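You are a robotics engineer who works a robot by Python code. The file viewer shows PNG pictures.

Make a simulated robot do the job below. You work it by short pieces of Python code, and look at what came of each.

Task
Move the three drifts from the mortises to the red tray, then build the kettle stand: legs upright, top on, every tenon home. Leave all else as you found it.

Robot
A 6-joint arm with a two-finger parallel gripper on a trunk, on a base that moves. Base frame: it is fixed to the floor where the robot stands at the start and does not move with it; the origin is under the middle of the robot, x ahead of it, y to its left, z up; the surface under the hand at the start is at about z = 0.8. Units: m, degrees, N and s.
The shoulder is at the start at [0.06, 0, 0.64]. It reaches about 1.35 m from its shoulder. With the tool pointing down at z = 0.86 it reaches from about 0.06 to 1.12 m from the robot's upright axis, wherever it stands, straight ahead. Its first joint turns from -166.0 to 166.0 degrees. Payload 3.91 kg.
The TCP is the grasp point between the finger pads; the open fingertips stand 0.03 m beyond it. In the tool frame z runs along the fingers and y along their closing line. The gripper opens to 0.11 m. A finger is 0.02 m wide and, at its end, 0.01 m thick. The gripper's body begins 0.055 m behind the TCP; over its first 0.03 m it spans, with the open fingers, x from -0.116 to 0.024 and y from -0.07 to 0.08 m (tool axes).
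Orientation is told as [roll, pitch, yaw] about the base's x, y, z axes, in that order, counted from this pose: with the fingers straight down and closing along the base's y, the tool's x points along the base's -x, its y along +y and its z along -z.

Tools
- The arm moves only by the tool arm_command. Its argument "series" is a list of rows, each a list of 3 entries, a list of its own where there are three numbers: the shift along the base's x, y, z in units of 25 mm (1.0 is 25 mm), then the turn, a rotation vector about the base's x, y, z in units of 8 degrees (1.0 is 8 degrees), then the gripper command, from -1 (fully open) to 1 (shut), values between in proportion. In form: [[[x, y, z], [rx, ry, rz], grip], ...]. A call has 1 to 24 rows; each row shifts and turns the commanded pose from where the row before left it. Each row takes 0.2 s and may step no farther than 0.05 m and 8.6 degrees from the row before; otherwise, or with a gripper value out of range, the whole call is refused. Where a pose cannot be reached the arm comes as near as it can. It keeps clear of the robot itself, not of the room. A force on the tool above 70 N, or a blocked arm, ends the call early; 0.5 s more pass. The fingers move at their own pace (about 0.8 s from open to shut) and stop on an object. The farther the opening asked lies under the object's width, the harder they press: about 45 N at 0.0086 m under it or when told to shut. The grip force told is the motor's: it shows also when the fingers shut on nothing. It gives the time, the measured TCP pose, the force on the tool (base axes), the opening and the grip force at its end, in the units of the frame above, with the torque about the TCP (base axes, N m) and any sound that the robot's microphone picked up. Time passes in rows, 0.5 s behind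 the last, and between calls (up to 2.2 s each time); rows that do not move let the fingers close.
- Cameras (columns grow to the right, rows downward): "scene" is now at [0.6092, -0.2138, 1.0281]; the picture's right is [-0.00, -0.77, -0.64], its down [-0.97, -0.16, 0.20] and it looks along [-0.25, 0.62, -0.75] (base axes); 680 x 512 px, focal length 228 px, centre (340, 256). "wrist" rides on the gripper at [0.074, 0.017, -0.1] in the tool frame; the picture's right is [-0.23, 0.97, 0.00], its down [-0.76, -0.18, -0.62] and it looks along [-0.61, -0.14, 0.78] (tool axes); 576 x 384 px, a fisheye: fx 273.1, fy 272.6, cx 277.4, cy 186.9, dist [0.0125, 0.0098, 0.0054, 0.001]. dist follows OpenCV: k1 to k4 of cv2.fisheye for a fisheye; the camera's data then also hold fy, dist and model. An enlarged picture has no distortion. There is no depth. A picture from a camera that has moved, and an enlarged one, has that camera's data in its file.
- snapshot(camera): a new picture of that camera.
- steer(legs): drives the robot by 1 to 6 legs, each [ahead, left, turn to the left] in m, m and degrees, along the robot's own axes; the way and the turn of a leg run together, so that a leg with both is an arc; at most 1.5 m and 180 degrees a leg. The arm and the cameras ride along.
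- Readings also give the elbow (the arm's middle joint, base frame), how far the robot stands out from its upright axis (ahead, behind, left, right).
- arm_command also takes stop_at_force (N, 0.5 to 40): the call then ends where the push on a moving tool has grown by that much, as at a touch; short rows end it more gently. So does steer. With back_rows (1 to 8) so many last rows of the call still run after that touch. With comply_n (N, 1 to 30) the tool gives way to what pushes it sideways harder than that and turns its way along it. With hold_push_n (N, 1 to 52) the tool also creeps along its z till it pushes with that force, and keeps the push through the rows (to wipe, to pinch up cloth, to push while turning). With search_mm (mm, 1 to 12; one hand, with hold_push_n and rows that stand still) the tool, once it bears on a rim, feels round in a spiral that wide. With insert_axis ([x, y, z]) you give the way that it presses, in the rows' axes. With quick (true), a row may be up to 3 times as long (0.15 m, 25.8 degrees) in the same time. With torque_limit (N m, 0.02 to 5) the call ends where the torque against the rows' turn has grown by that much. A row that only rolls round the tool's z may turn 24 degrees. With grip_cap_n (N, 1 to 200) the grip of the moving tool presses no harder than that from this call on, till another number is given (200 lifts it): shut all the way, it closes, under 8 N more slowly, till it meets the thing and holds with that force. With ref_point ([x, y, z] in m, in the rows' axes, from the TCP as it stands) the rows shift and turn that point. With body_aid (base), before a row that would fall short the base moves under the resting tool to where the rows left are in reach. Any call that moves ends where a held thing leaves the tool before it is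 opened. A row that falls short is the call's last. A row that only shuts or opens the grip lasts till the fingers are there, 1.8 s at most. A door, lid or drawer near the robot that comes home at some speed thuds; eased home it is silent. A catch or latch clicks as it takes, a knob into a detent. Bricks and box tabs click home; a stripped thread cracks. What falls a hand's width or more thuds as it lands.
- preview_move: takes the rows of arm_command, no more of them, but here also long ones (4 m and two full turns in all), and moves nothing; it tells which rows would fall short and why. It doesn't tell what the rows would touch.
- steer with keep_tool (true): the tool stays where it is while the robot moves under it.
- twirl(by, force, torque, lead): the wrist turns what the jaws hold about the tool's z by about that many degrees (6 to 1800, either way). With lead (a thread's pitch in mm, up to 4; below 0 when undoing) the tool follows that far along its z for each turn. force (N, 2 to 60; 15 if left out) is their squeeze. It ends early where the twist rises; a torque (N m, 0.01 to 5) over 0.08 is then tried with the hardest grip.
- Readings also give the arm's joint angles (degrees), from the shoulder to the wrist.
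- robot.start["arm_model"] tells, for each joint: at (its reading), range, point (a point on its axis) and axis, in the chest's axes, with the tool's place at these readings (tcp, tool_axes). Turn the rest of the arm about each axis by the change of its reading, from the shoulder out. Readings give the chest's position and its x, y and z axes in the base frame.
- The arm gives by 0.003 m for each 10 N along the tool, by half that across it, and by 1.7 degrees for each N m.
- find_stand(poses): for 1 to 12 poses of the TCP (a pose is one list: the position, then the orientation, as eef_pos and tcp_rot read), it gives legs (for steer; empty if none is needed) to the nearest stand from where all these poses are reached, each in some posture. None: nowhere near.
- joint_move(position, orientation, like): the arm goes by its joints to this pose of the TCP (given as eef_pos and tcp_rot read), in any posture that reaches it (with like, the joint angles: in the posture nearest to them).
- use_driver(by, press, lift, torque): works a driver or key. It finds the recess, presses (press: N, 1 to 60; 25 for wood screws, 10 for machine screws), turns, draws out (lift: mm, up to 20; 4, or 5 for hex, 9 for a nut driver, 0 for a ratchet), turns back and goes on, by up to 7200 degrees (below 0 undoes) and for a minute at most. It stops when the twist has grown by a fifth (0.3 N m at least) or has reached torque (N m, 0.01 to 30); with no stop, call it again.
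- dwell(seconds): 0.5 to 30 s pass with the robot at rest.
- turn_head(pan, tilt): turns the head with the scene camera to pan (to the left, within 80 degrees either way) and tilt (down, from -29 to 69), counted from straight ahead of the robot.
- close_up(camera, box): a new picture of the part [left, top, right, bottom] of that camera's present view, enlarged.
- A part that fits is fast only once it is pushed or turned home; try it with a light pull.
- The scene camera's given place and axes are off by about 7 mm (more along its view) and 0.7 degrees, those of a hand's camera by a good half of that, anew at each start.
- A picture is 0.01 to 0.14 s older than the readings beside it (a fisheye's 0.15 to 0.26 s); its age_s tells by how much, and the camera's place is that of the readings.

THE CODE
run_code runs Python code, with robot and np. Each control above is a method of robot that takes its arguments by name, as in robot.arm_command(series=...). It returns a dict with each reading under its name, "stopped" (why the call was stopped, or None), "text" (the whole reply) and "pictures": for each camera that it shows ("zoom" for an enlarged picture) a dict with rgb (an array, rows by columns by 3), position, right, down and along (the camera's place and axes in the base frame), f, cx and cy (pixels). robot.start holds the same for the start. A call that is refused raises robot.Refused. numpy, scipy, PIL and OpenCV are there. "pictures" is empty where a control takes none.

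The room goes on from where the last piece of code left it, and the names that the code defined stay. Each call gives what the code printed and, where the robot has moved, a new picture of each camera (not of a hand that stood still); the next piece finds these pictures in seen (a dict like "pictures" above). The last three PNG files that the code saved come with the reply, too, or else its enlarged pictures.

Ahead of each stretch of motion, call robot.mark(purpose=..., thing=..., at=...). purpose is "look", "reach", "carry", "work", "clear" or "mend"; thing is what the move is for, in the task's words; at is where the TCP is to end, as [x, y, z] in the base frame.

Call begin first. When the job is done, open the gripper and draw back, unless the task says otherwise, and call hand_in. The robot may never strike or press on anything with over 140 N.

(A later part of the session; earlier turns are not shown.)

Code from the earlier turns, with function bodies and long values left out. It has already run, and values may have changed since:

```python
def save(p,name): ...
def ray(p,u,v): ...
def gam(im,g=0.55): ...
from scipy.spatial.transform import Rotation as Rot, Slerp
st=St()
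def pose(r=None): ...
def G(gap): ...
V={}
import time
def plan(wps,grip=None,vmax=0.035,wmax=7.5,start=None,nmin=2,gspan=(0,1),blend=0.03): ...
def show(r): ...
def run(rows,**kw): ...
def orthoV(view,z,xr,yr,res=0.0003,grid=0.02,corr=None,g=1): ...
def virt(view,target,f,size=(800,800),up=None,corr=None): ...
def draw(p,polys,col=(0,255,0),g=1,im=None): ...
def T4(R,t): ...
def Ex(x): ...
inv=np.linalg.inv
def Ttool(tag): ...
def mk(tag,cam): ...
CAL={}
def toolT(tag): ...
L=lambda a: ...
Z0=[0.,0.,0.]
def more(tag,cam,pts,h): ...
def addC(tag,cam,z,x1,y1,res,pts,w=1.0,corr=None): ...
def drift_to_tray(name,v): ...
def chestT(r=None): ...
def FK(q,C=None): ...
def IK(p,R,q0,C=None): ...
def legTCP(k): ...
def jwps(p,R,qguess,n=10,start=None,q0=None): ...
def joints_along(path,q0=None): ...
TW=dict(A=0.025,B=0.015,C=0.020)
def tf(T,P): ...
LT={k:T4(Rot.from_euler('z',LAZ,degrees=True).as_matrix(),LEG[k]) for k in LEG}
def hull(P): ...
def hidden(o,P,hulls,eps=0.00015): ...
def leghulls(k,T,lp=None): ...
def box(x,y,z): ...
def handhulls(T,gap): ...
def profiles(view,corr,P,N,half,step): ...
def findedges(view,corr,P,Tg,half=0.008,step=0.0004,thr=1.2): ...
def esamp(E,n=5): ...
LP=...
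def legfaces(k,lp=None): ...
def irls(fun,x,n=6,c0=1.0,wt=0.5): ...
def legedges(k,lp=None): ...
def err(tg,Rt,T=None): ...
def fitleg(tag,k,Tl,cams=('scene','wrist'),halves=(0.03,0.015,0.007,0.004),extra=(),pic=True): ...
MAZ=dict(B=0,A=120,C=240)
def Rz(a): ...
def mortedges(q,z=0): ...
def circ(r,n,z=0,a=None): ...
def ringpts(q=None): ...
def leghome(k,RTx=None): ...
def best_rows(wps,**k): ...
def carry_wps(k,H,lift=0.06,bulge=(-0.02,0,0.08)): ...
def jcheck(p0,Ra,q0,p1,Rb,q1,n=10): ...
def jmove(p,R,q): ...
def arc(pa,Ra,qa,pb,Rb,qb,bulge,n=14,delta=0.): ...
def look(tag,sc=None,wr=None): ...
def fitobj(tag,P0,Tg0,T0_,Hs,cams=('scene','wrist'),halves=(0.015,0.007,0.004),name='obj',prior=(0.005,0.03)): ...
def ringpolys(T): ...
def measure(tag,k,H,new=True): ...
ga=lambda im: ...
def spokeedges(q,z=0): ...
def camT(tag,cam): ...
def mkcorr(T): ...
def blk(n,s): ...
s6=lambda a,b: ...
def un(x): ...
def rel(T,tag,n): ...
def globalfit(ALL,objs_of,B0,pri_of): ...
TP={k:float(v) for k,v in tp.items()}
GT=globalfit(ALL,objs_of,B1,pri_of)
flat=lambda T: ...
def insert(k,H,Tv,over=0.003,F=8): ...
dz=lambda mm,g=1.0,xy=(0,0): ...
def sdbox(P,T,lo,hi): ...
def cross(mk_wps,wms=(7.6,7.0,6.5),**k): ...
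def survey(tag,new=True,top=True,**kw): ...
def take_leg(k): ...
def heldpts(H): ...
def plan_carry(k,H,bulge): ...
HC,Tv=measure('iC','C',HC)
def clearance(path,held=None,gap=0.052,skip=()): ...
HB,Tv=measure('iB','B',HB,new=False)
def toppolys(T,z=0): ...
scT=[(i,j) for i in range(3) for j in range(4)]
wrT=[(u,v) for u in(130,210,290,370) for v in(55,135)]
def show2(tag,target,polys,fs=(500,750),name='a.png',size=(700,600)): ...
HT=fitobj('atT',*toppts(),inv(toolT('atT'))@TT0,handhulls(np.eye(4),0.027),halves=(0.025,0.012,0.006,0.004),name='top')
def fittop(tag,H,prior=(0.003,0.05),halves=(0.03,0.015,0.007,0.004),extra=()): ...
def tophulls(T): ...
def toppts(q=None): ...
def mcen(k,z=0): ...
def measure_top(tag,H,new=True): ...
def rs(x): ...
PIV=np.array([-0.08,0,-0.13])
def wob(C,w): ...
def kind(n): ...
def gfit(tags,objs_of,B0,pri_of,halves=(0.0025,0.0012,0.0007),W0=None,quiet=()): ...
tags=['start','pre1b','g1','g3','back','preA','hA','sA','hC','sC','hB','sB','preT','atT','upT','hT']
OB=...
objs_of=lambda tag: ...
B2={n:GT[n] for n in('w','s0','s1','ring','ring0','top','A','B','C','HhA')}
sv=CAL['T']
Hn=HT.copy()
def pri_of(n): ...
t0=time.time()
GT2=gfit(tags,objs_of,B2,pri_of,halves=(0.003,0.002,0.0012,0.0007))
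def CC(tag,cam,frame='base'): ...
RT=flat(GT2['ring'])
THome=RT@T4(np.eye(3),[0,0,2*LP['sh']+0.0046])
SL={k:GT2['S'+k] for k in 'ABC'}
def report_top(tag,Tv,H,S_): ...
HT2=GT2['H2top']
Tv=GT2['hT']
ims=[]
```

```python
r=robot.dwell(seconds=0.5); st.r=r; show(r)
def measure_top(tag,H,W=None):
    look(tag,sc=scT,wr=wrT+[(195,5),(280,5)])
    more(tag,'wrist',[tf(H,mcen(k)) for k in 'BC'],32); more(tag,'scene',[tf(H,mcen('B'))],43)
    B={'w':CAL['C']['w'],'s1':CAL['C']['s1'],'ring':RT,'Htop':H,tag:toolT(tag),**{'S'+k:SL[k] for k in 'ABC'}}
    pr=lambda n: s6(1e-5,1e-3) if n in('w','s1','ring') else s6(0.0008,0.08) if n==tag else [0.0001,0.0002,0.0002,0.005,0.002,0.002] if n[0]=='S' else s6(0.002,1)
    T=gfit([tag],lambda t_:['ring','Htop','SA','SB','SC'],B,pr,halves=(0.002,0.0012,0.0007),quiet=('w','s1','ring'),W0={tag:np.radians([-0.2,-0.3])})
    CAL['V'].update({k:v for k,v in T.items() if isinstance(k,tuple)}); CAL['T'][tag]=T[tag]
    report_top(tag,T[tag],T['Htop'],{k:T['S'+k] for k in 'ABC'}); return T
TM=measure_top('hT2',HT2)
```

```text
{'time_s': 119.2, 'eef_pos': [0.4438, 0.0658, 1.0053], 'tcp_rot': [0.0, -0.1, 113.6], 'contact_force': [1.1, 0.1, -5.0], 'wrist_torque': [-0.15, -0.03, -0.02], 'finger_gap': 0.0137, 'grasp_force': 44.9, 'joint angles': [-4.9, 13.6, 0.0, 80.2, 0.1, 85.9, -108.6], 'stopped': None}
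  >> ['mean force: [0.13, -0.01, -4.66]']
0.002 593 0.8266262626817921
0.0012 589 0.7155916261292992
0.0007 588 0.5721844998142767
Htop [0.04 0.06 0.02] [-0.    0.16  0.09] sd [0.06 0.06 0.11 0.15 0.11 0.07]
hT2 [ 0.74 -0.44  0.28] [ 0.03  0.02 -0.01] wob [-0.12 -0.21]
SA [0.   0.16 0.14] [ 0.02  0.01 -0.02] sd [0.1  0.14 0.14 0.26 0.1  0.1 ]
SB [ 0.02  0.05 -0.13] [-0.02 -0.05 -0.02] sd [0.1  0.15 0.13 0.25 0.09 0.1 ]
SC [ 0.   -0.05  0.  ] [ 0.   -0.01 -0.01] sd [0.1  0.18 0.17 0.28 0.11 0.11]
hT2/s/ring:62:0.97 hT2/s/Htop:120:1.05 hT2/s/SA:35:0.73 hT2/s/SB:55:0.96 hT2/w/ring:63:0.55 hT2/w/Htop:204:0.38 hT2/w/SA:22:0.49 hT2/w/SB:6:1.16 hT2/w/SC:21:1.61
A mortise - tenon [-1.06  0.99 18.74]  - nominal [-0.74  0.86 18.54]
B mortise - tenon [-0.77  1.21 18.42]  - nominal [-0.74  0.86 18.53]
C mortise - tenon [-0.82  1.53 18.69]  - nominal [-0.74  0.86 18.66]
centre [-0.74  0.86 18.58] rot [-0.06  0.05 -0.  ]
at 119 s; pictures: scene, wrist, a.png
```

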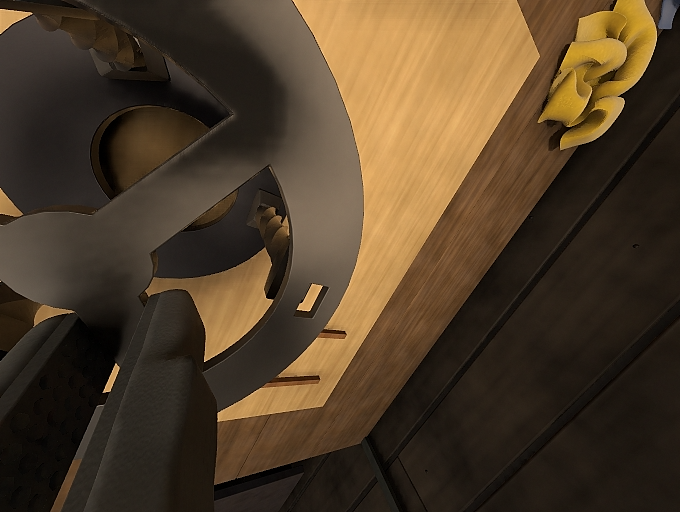

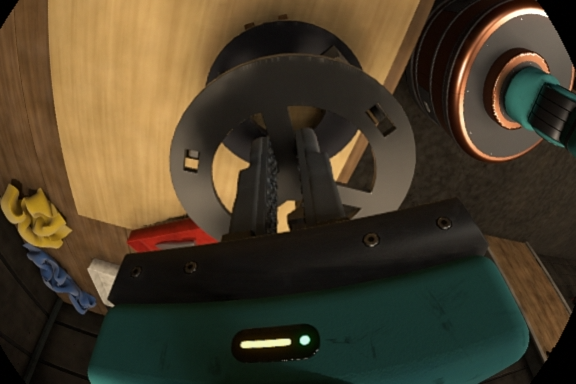

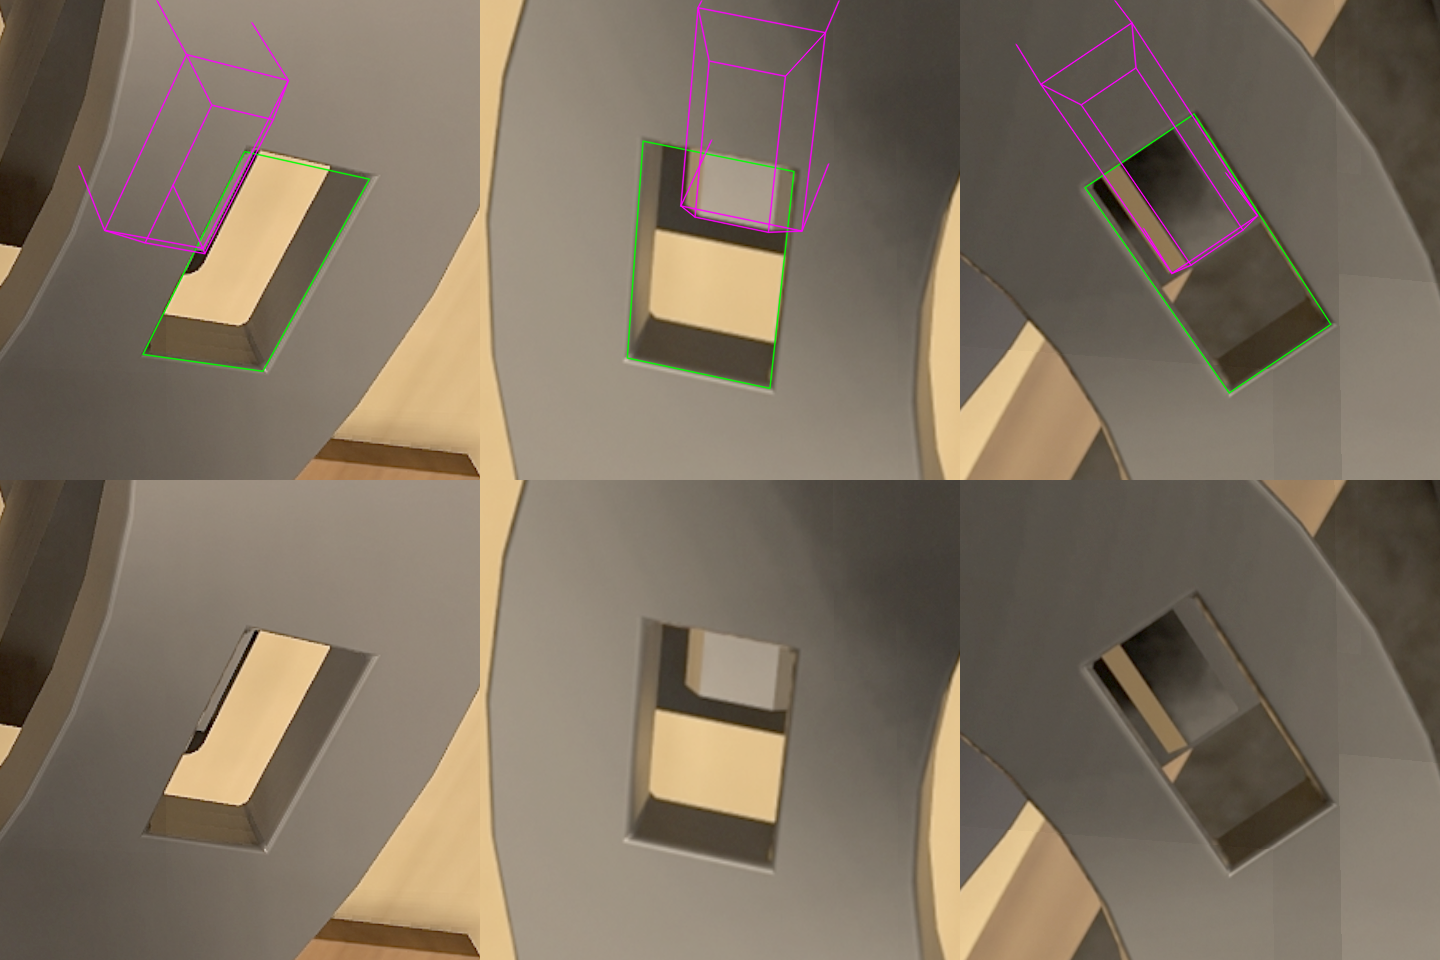

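```python
robot.mark(purpose='work',thing='top onto the tenons',at=L((THome@inv(TM['Htop']))[:3,3]))
rows=[dz(-1.5,xy=(0.35,-0.5)),dz(-2,xy=(0.35,-0.5))]+[dz(-2)]*11
r=run(rows,stop_at_force=9)
TM=measure_top('iT',TM['Htop'])
```

```text
{'time_s': 122.4, 'eef_pos': [0.4454, 0.0646, 0.9869], 'tcp_rot': [0.0, -0.2, 113.6], 'contact_force': [-0.5, 0.4, -3.7], 'wrist_torque': [-0.12, 0.03, 0.01], 'finger_gap': 0.0137, 'grasp_force': 45.1, 'joint angles': [-4.8, 13.8, 0.0, 82.0, 0.2, 84.0, -108.7], 'stopped': "stopped in row 13: the force on the tool changed by as much as was asked; the commanded pose now lies on the row's line, as far along as the tool got"}
  >> ["joints allow a turn about the tool's z of: [280.0, -60.0]", "stopped in row 13: the force on the tool changed by as much as was asked; the commanded pose now lies on the row's line, as far along as the tool got"]
0.002 632 0.6655759821461273
0.0012 640 0.5129880117292533
0.0007 643 0.4268808267585184
Htop [-0.06 -0.07 -0.1 ] [-0.04 -0.18 -0.  ] sd [0.06 0.06 0.11 0.15 0.11 0.08]
iT [ 0.05 -0.18 -0.17] [ 0.04 -0.06 -0.  ] wob [-0.17 -0.3 ]
SA [-0.    0.01 -0.05] [0.04 0.01 0.  ] sd [0.1  0.17 0.14 0.26 0.11 0.11]
SB [ 0.03  0.02 -0.07] [-0.02 -0.01 -0.03] sd [0.09 0.13 0.12 0.24 0.08 0.08]
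SC [-0.    0.    0.11] [ 0.02  0.03 -0.03] sd [0.1  0.15 0.14 0.26 0.09 0.1 ]
iT/s/ring:55:0.97 iT/s/Htop:94:0.68 iT/s/SA:29:0.81 iT/s/SB:93:0.43 iT/w/ring:64:0.30 iT/w/Htop:171:0.46 iT/w/SB:61:0.29 iT/w/SC:76:0.17
A mortise - tenon [ 0.29 -0.14  0.38]  - nominal [ 0.37 -0.16  0.18]
B mortise - tenon [0.21 0.18 0.26]  - nominal [ 0.34 -0.2   0.36]
C mortise - tenon [0.21 0.35 0.24]  - nominal [ 0.32 -0.15  0.22]
centre [ 0.34 -0.17  0.25] rot [-0.03 -0.09 -0.03]
at 122 s; pictures: scene, wrist, a.png
```

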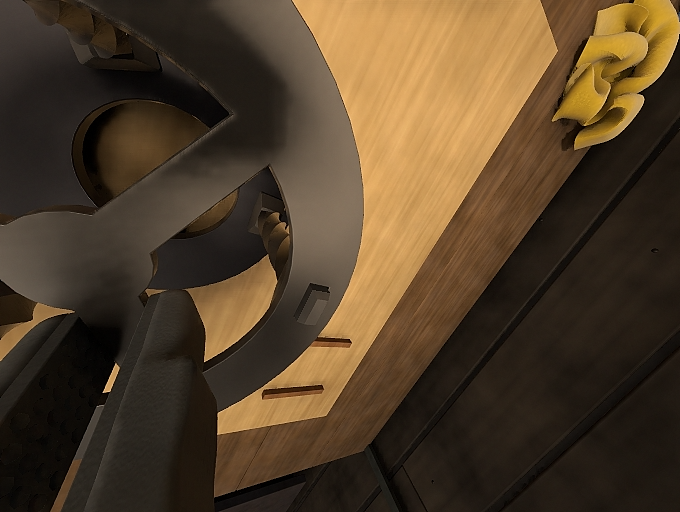

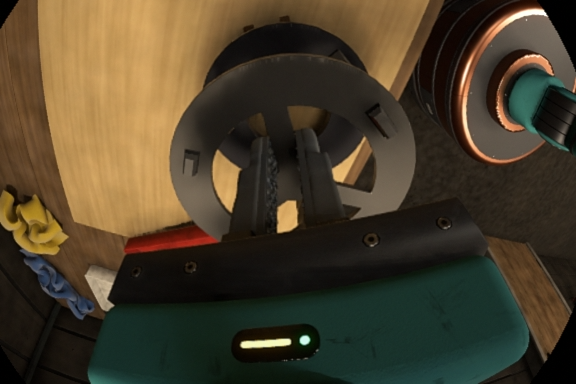

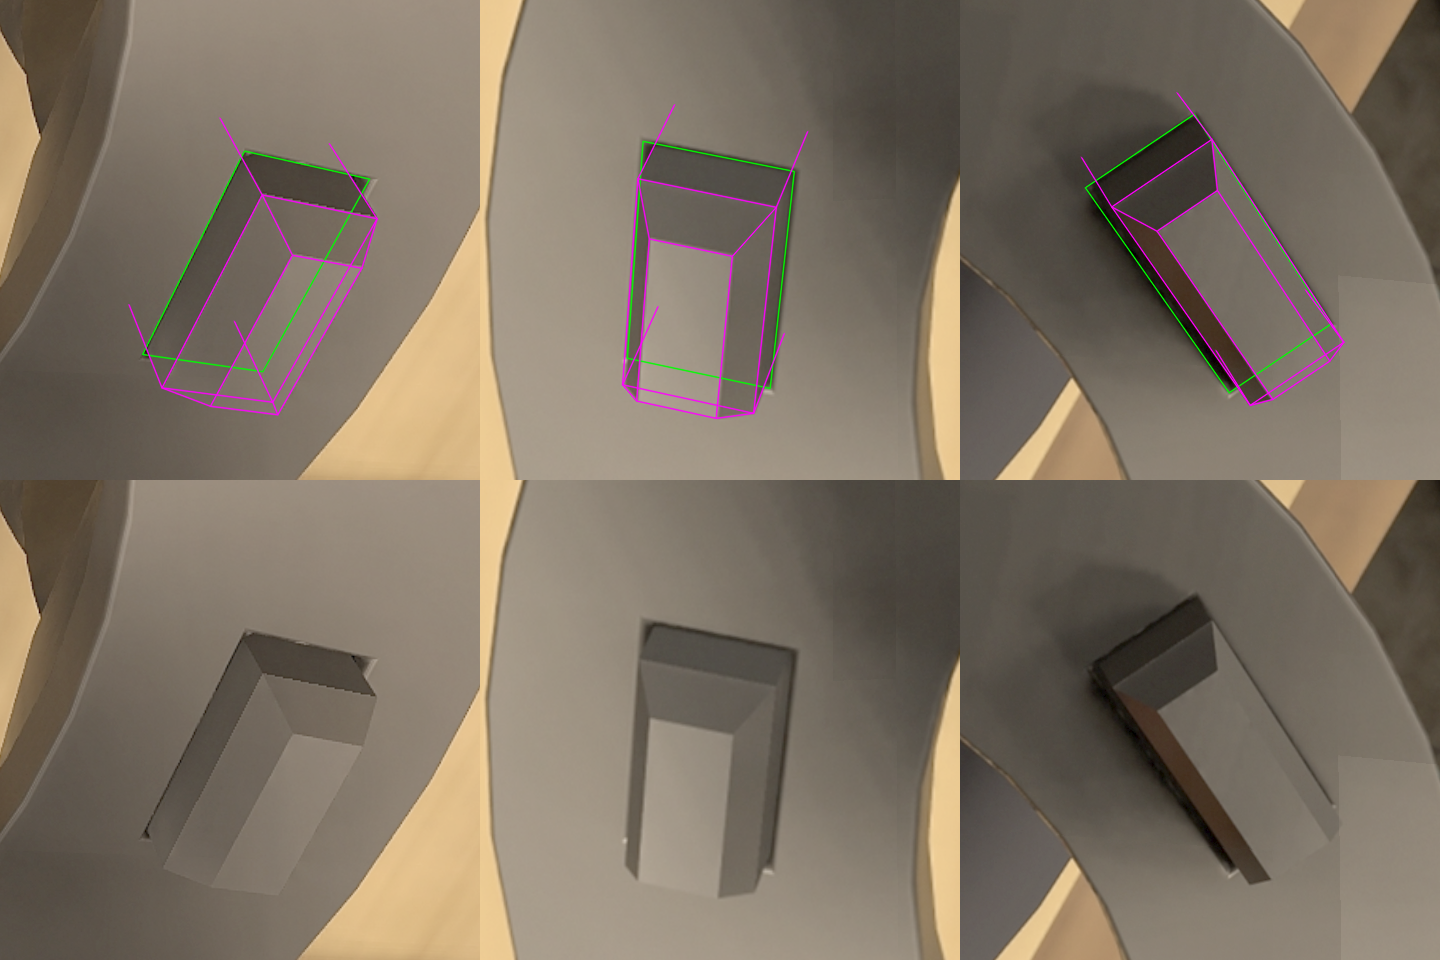

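```python
r=run([dz(-2.5),dz(-2.5),dz(-1)],stop_at_force=16)
t,R=pose(); g_=G(0.03); end=t+[-0.016,0.037,0.125]
robot.mark(purpose='clear',thing='top',at=L(end))
back=0 if r['stopped'] else 4
st.grip=g_
rows=[dz(back),dz(0,g_),dz(0,g_),dz(0,g_)]+plan([(t+[0,0,0.05],R),(end,R)],grip=-1.0,gspan=(0.5,1),vmax=0.022)
r=run(rows)
```

```text
{'time_s': 123.2, 'eef_pos': [0.4451, 0.0646, 0.9869], 'tcp_rot': [-0.1, -0.2, 113.6], 'contact_force': [2.5, -1.5, 7.3], 'wrist_torque': [-0.08, 0.07, 0.01], 'finger_gap': 0.0137, 'grasp_force': 45.1, 'joint angles': [-4.8, 13.8, 0.0, 82.0, 0.2, 84.0, -108.7], 'stopped': None}
  >> ["joints allow a turn about the tool's z of: [280.0, -60.0]"]
{'time_s': 126.4, 'eef_pos': [0.4314, 0.102, 1.1087], 'tcp_rot': [0.1, -0.1, 114.0], 'contact_force': [0.0, 0.4, -0.5], 'wrist_torque': [0.0, 0.02, 0.01], 'finger_gap': 0.11, 'grasp_force': 0.1, 'joint angles': [-7.8, 13.8, 0.0, 69.1, 0.1, 97.0, -105.9], 'stopped': None}
  >> ["joints allow a turn about the tool's z of: [270.0, -60.0]"]
at 126 s; pictures: scene, wrist
```

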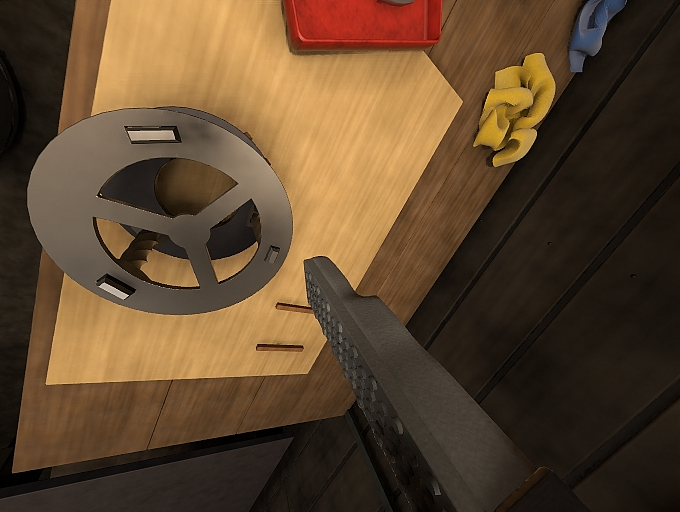

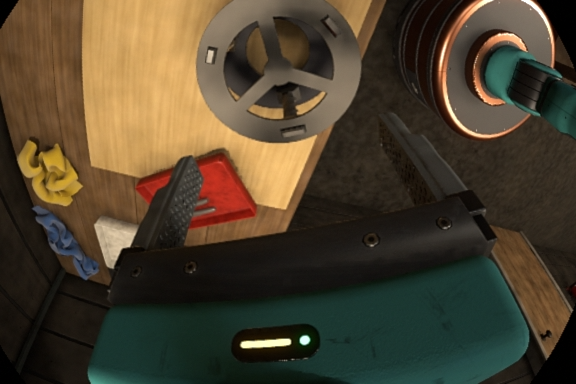

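```python
r=robot.dwell(seconds=0.5); st.r=r; show(r)
tag='end'; look(tag,sc=[(i,j) for i in range(3) for j in range(3)],wr=[(u,v) for u in(180,235,290) for v in(0,60)]+[(120,140),(180,140)])
Tt=toolT(tag)
B={'w':CAL['C']['w'],'s1':CAL['C']['s1'],'ring':RT,'Htop':inv(Tt)@THome,tag:Tt,**{'S'+k:SL[k] for k in 'ABC'}}
pr=lambda n: s6(1e-5,1e-3) if n in('w','s1','ring') else s6(0.0008,0.08) if n==tag else [0.001,0.001,0.001,0.01,0.005,0.005] if n[0]=='S' else s6(0.002,1)
T=gfit([tag],lambda t_:['ring','Htop','SA','SB','SC'],B,pr,halves=(0.003,0.002,0.0012,0.0007),quiet=('w','s1','ring'))
CAL['V'].update({k:v for k,v in T.items() if isinstance(k,tuple)}); CAL['T'][tag]=T[tag]; Tl=T[tag]@T['Htop']
for k in 'ABC':
    print(k,'top vs tenon',np.round((tf(Tl,mcen(k))-tf(T['S'+k],[-.0596,0,0]))*1e3,2),'top vs nominal',np.round((tf(Tl,mcen(k))-tf(THome,mcen(k)))*1e3,2),'lean',round(float(np.degrees(np.hypot(*T['S'+k][:2,0]))),2))
save(gam(virt(V[tag]['scene'],Tl[:3,3],900,(900,800),corr=CC(tag,'scene'))['rgb'],0.8),'a.png')
save(orthoV(V[tag]['wrist'],0.835,(0.38,0.72),(0.2,0.54),0.0005,corr=CC(tag,'wrist')),'b.png')
```

```text
{'time_s': 126.9, 'eef_pos': [0.4314, 0.102, 1.1086], 'tcp_rot': [0.1, -0.1, 114.0], 'contact_force': [-0.4, 0.8, 1.4], 'wrist_torque': [-0.04, 0.03, -0.03], 'finger_gap': 0.11, 'grasp_force': 0.0, 'joint angles': [-7.8, 13.8, 0.0, 69.2, 0.1, 97.0, -105.9], 'stopped': None}
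  >> ['mean force: [0.19, -0.43, -0.02]']
0.003 1203 0.7161502949477467
0.002 1227 0.6314279800338569
0.0012 1238 0.4620180609303137
0.0007 1225 0.40581497140499295
Htop [ 0.84 -0.19  0.54] [-0.39 -0.03 -0.14] sd [0.06 0.07 0.14 0.13 0.14 0.05]
end [-0.37  0.63  0.57] [-0.02 -0.05  0.  ] wob [-0.03 -0.26]
SA [0.49 0.15 0.1 ] [-0.05 -0.02 -0.07] sd [0.38 0.2  0.21 0.37 0.14 0.12]
SB [ 0.24  0.15 -0.17] [-0.09 -0.14 -0.06] sd [0.37 0.25 0.19 0.42 0.11 0.17]
SC [-0.15  0.1   0.15] [ 0.06  0.08 -0.06] sd [0.35 0.25 0.26 0.44 0.17 0.17]
end/s/ring:73:0.36 end/s/Htop:289:0.43 end/s/SA:64:0.77 end/s/SB:78:0.25 end/s/SC:85:0.31 end/w/ring:61:0.49 end/w/Htop:305:0.42 end/w/SA:122:0.23 end/w/SB:82:0.57 end/w/SC:66:0.49
A top vs tenon [-0.19 -0.    0.3 ] top vs nominal [ 0.14 -0.04 -0.38] lean 0.09
B top vs tenon [ 0.04 -0.08  0.05] top vs nominal [-0.03 -0.27 -0.06] lean 0.08
C top vs tenon [-0.21  0.34  0.19] top vs nominal [-0.15 -0.01  0.31] lean 0.08
at 127 s; pictures: scene, wrist, a.png, b.png
```

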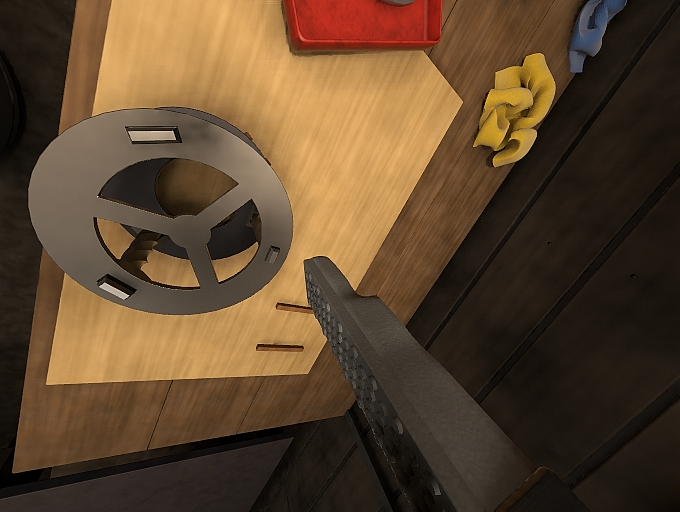

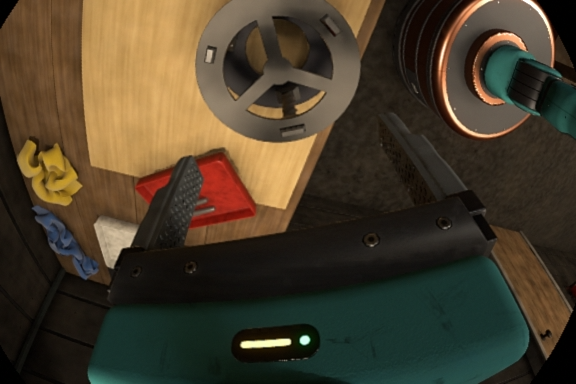

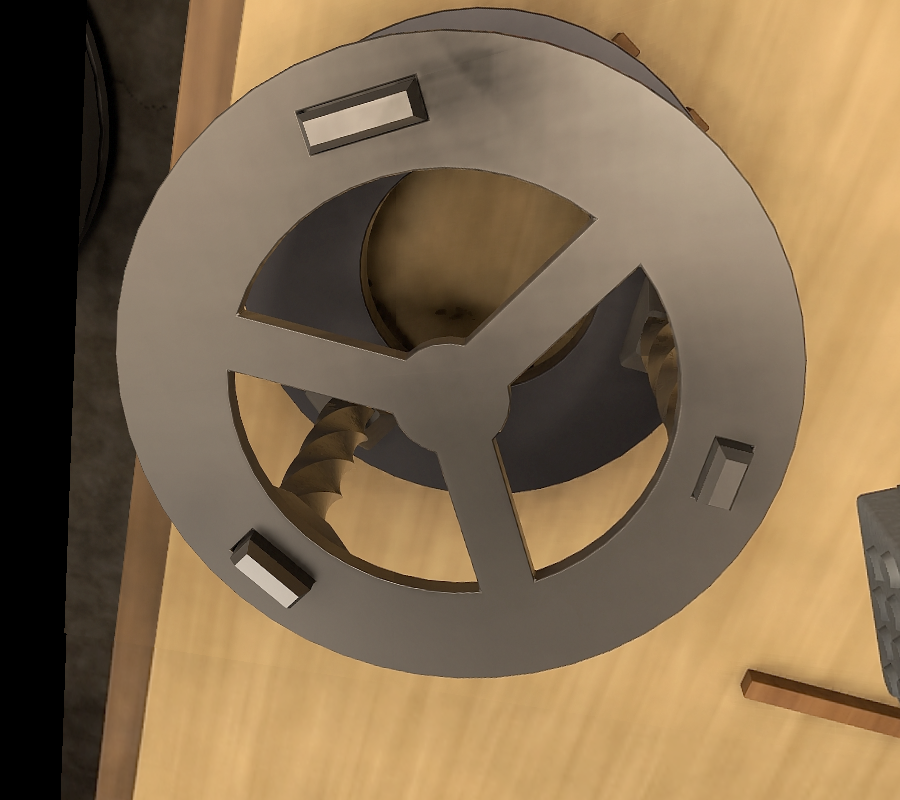

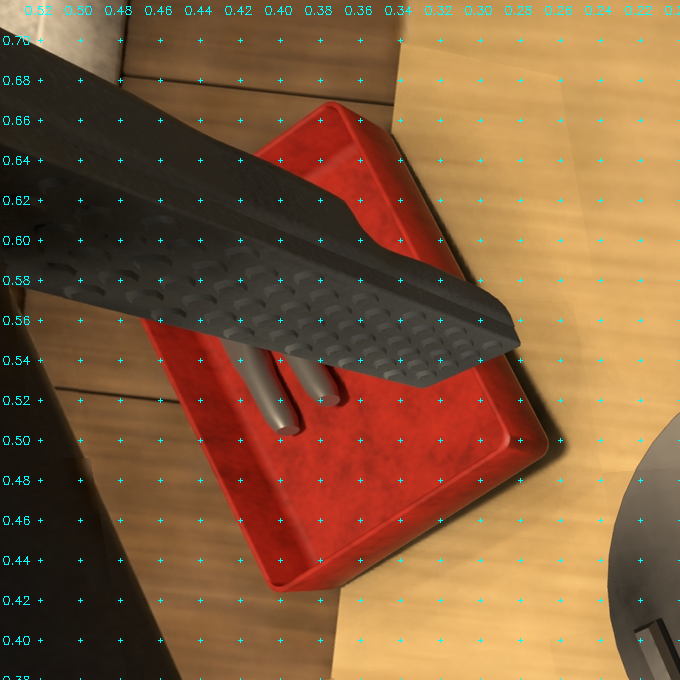

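Request:
hand_in()

```text
Handed in.
```

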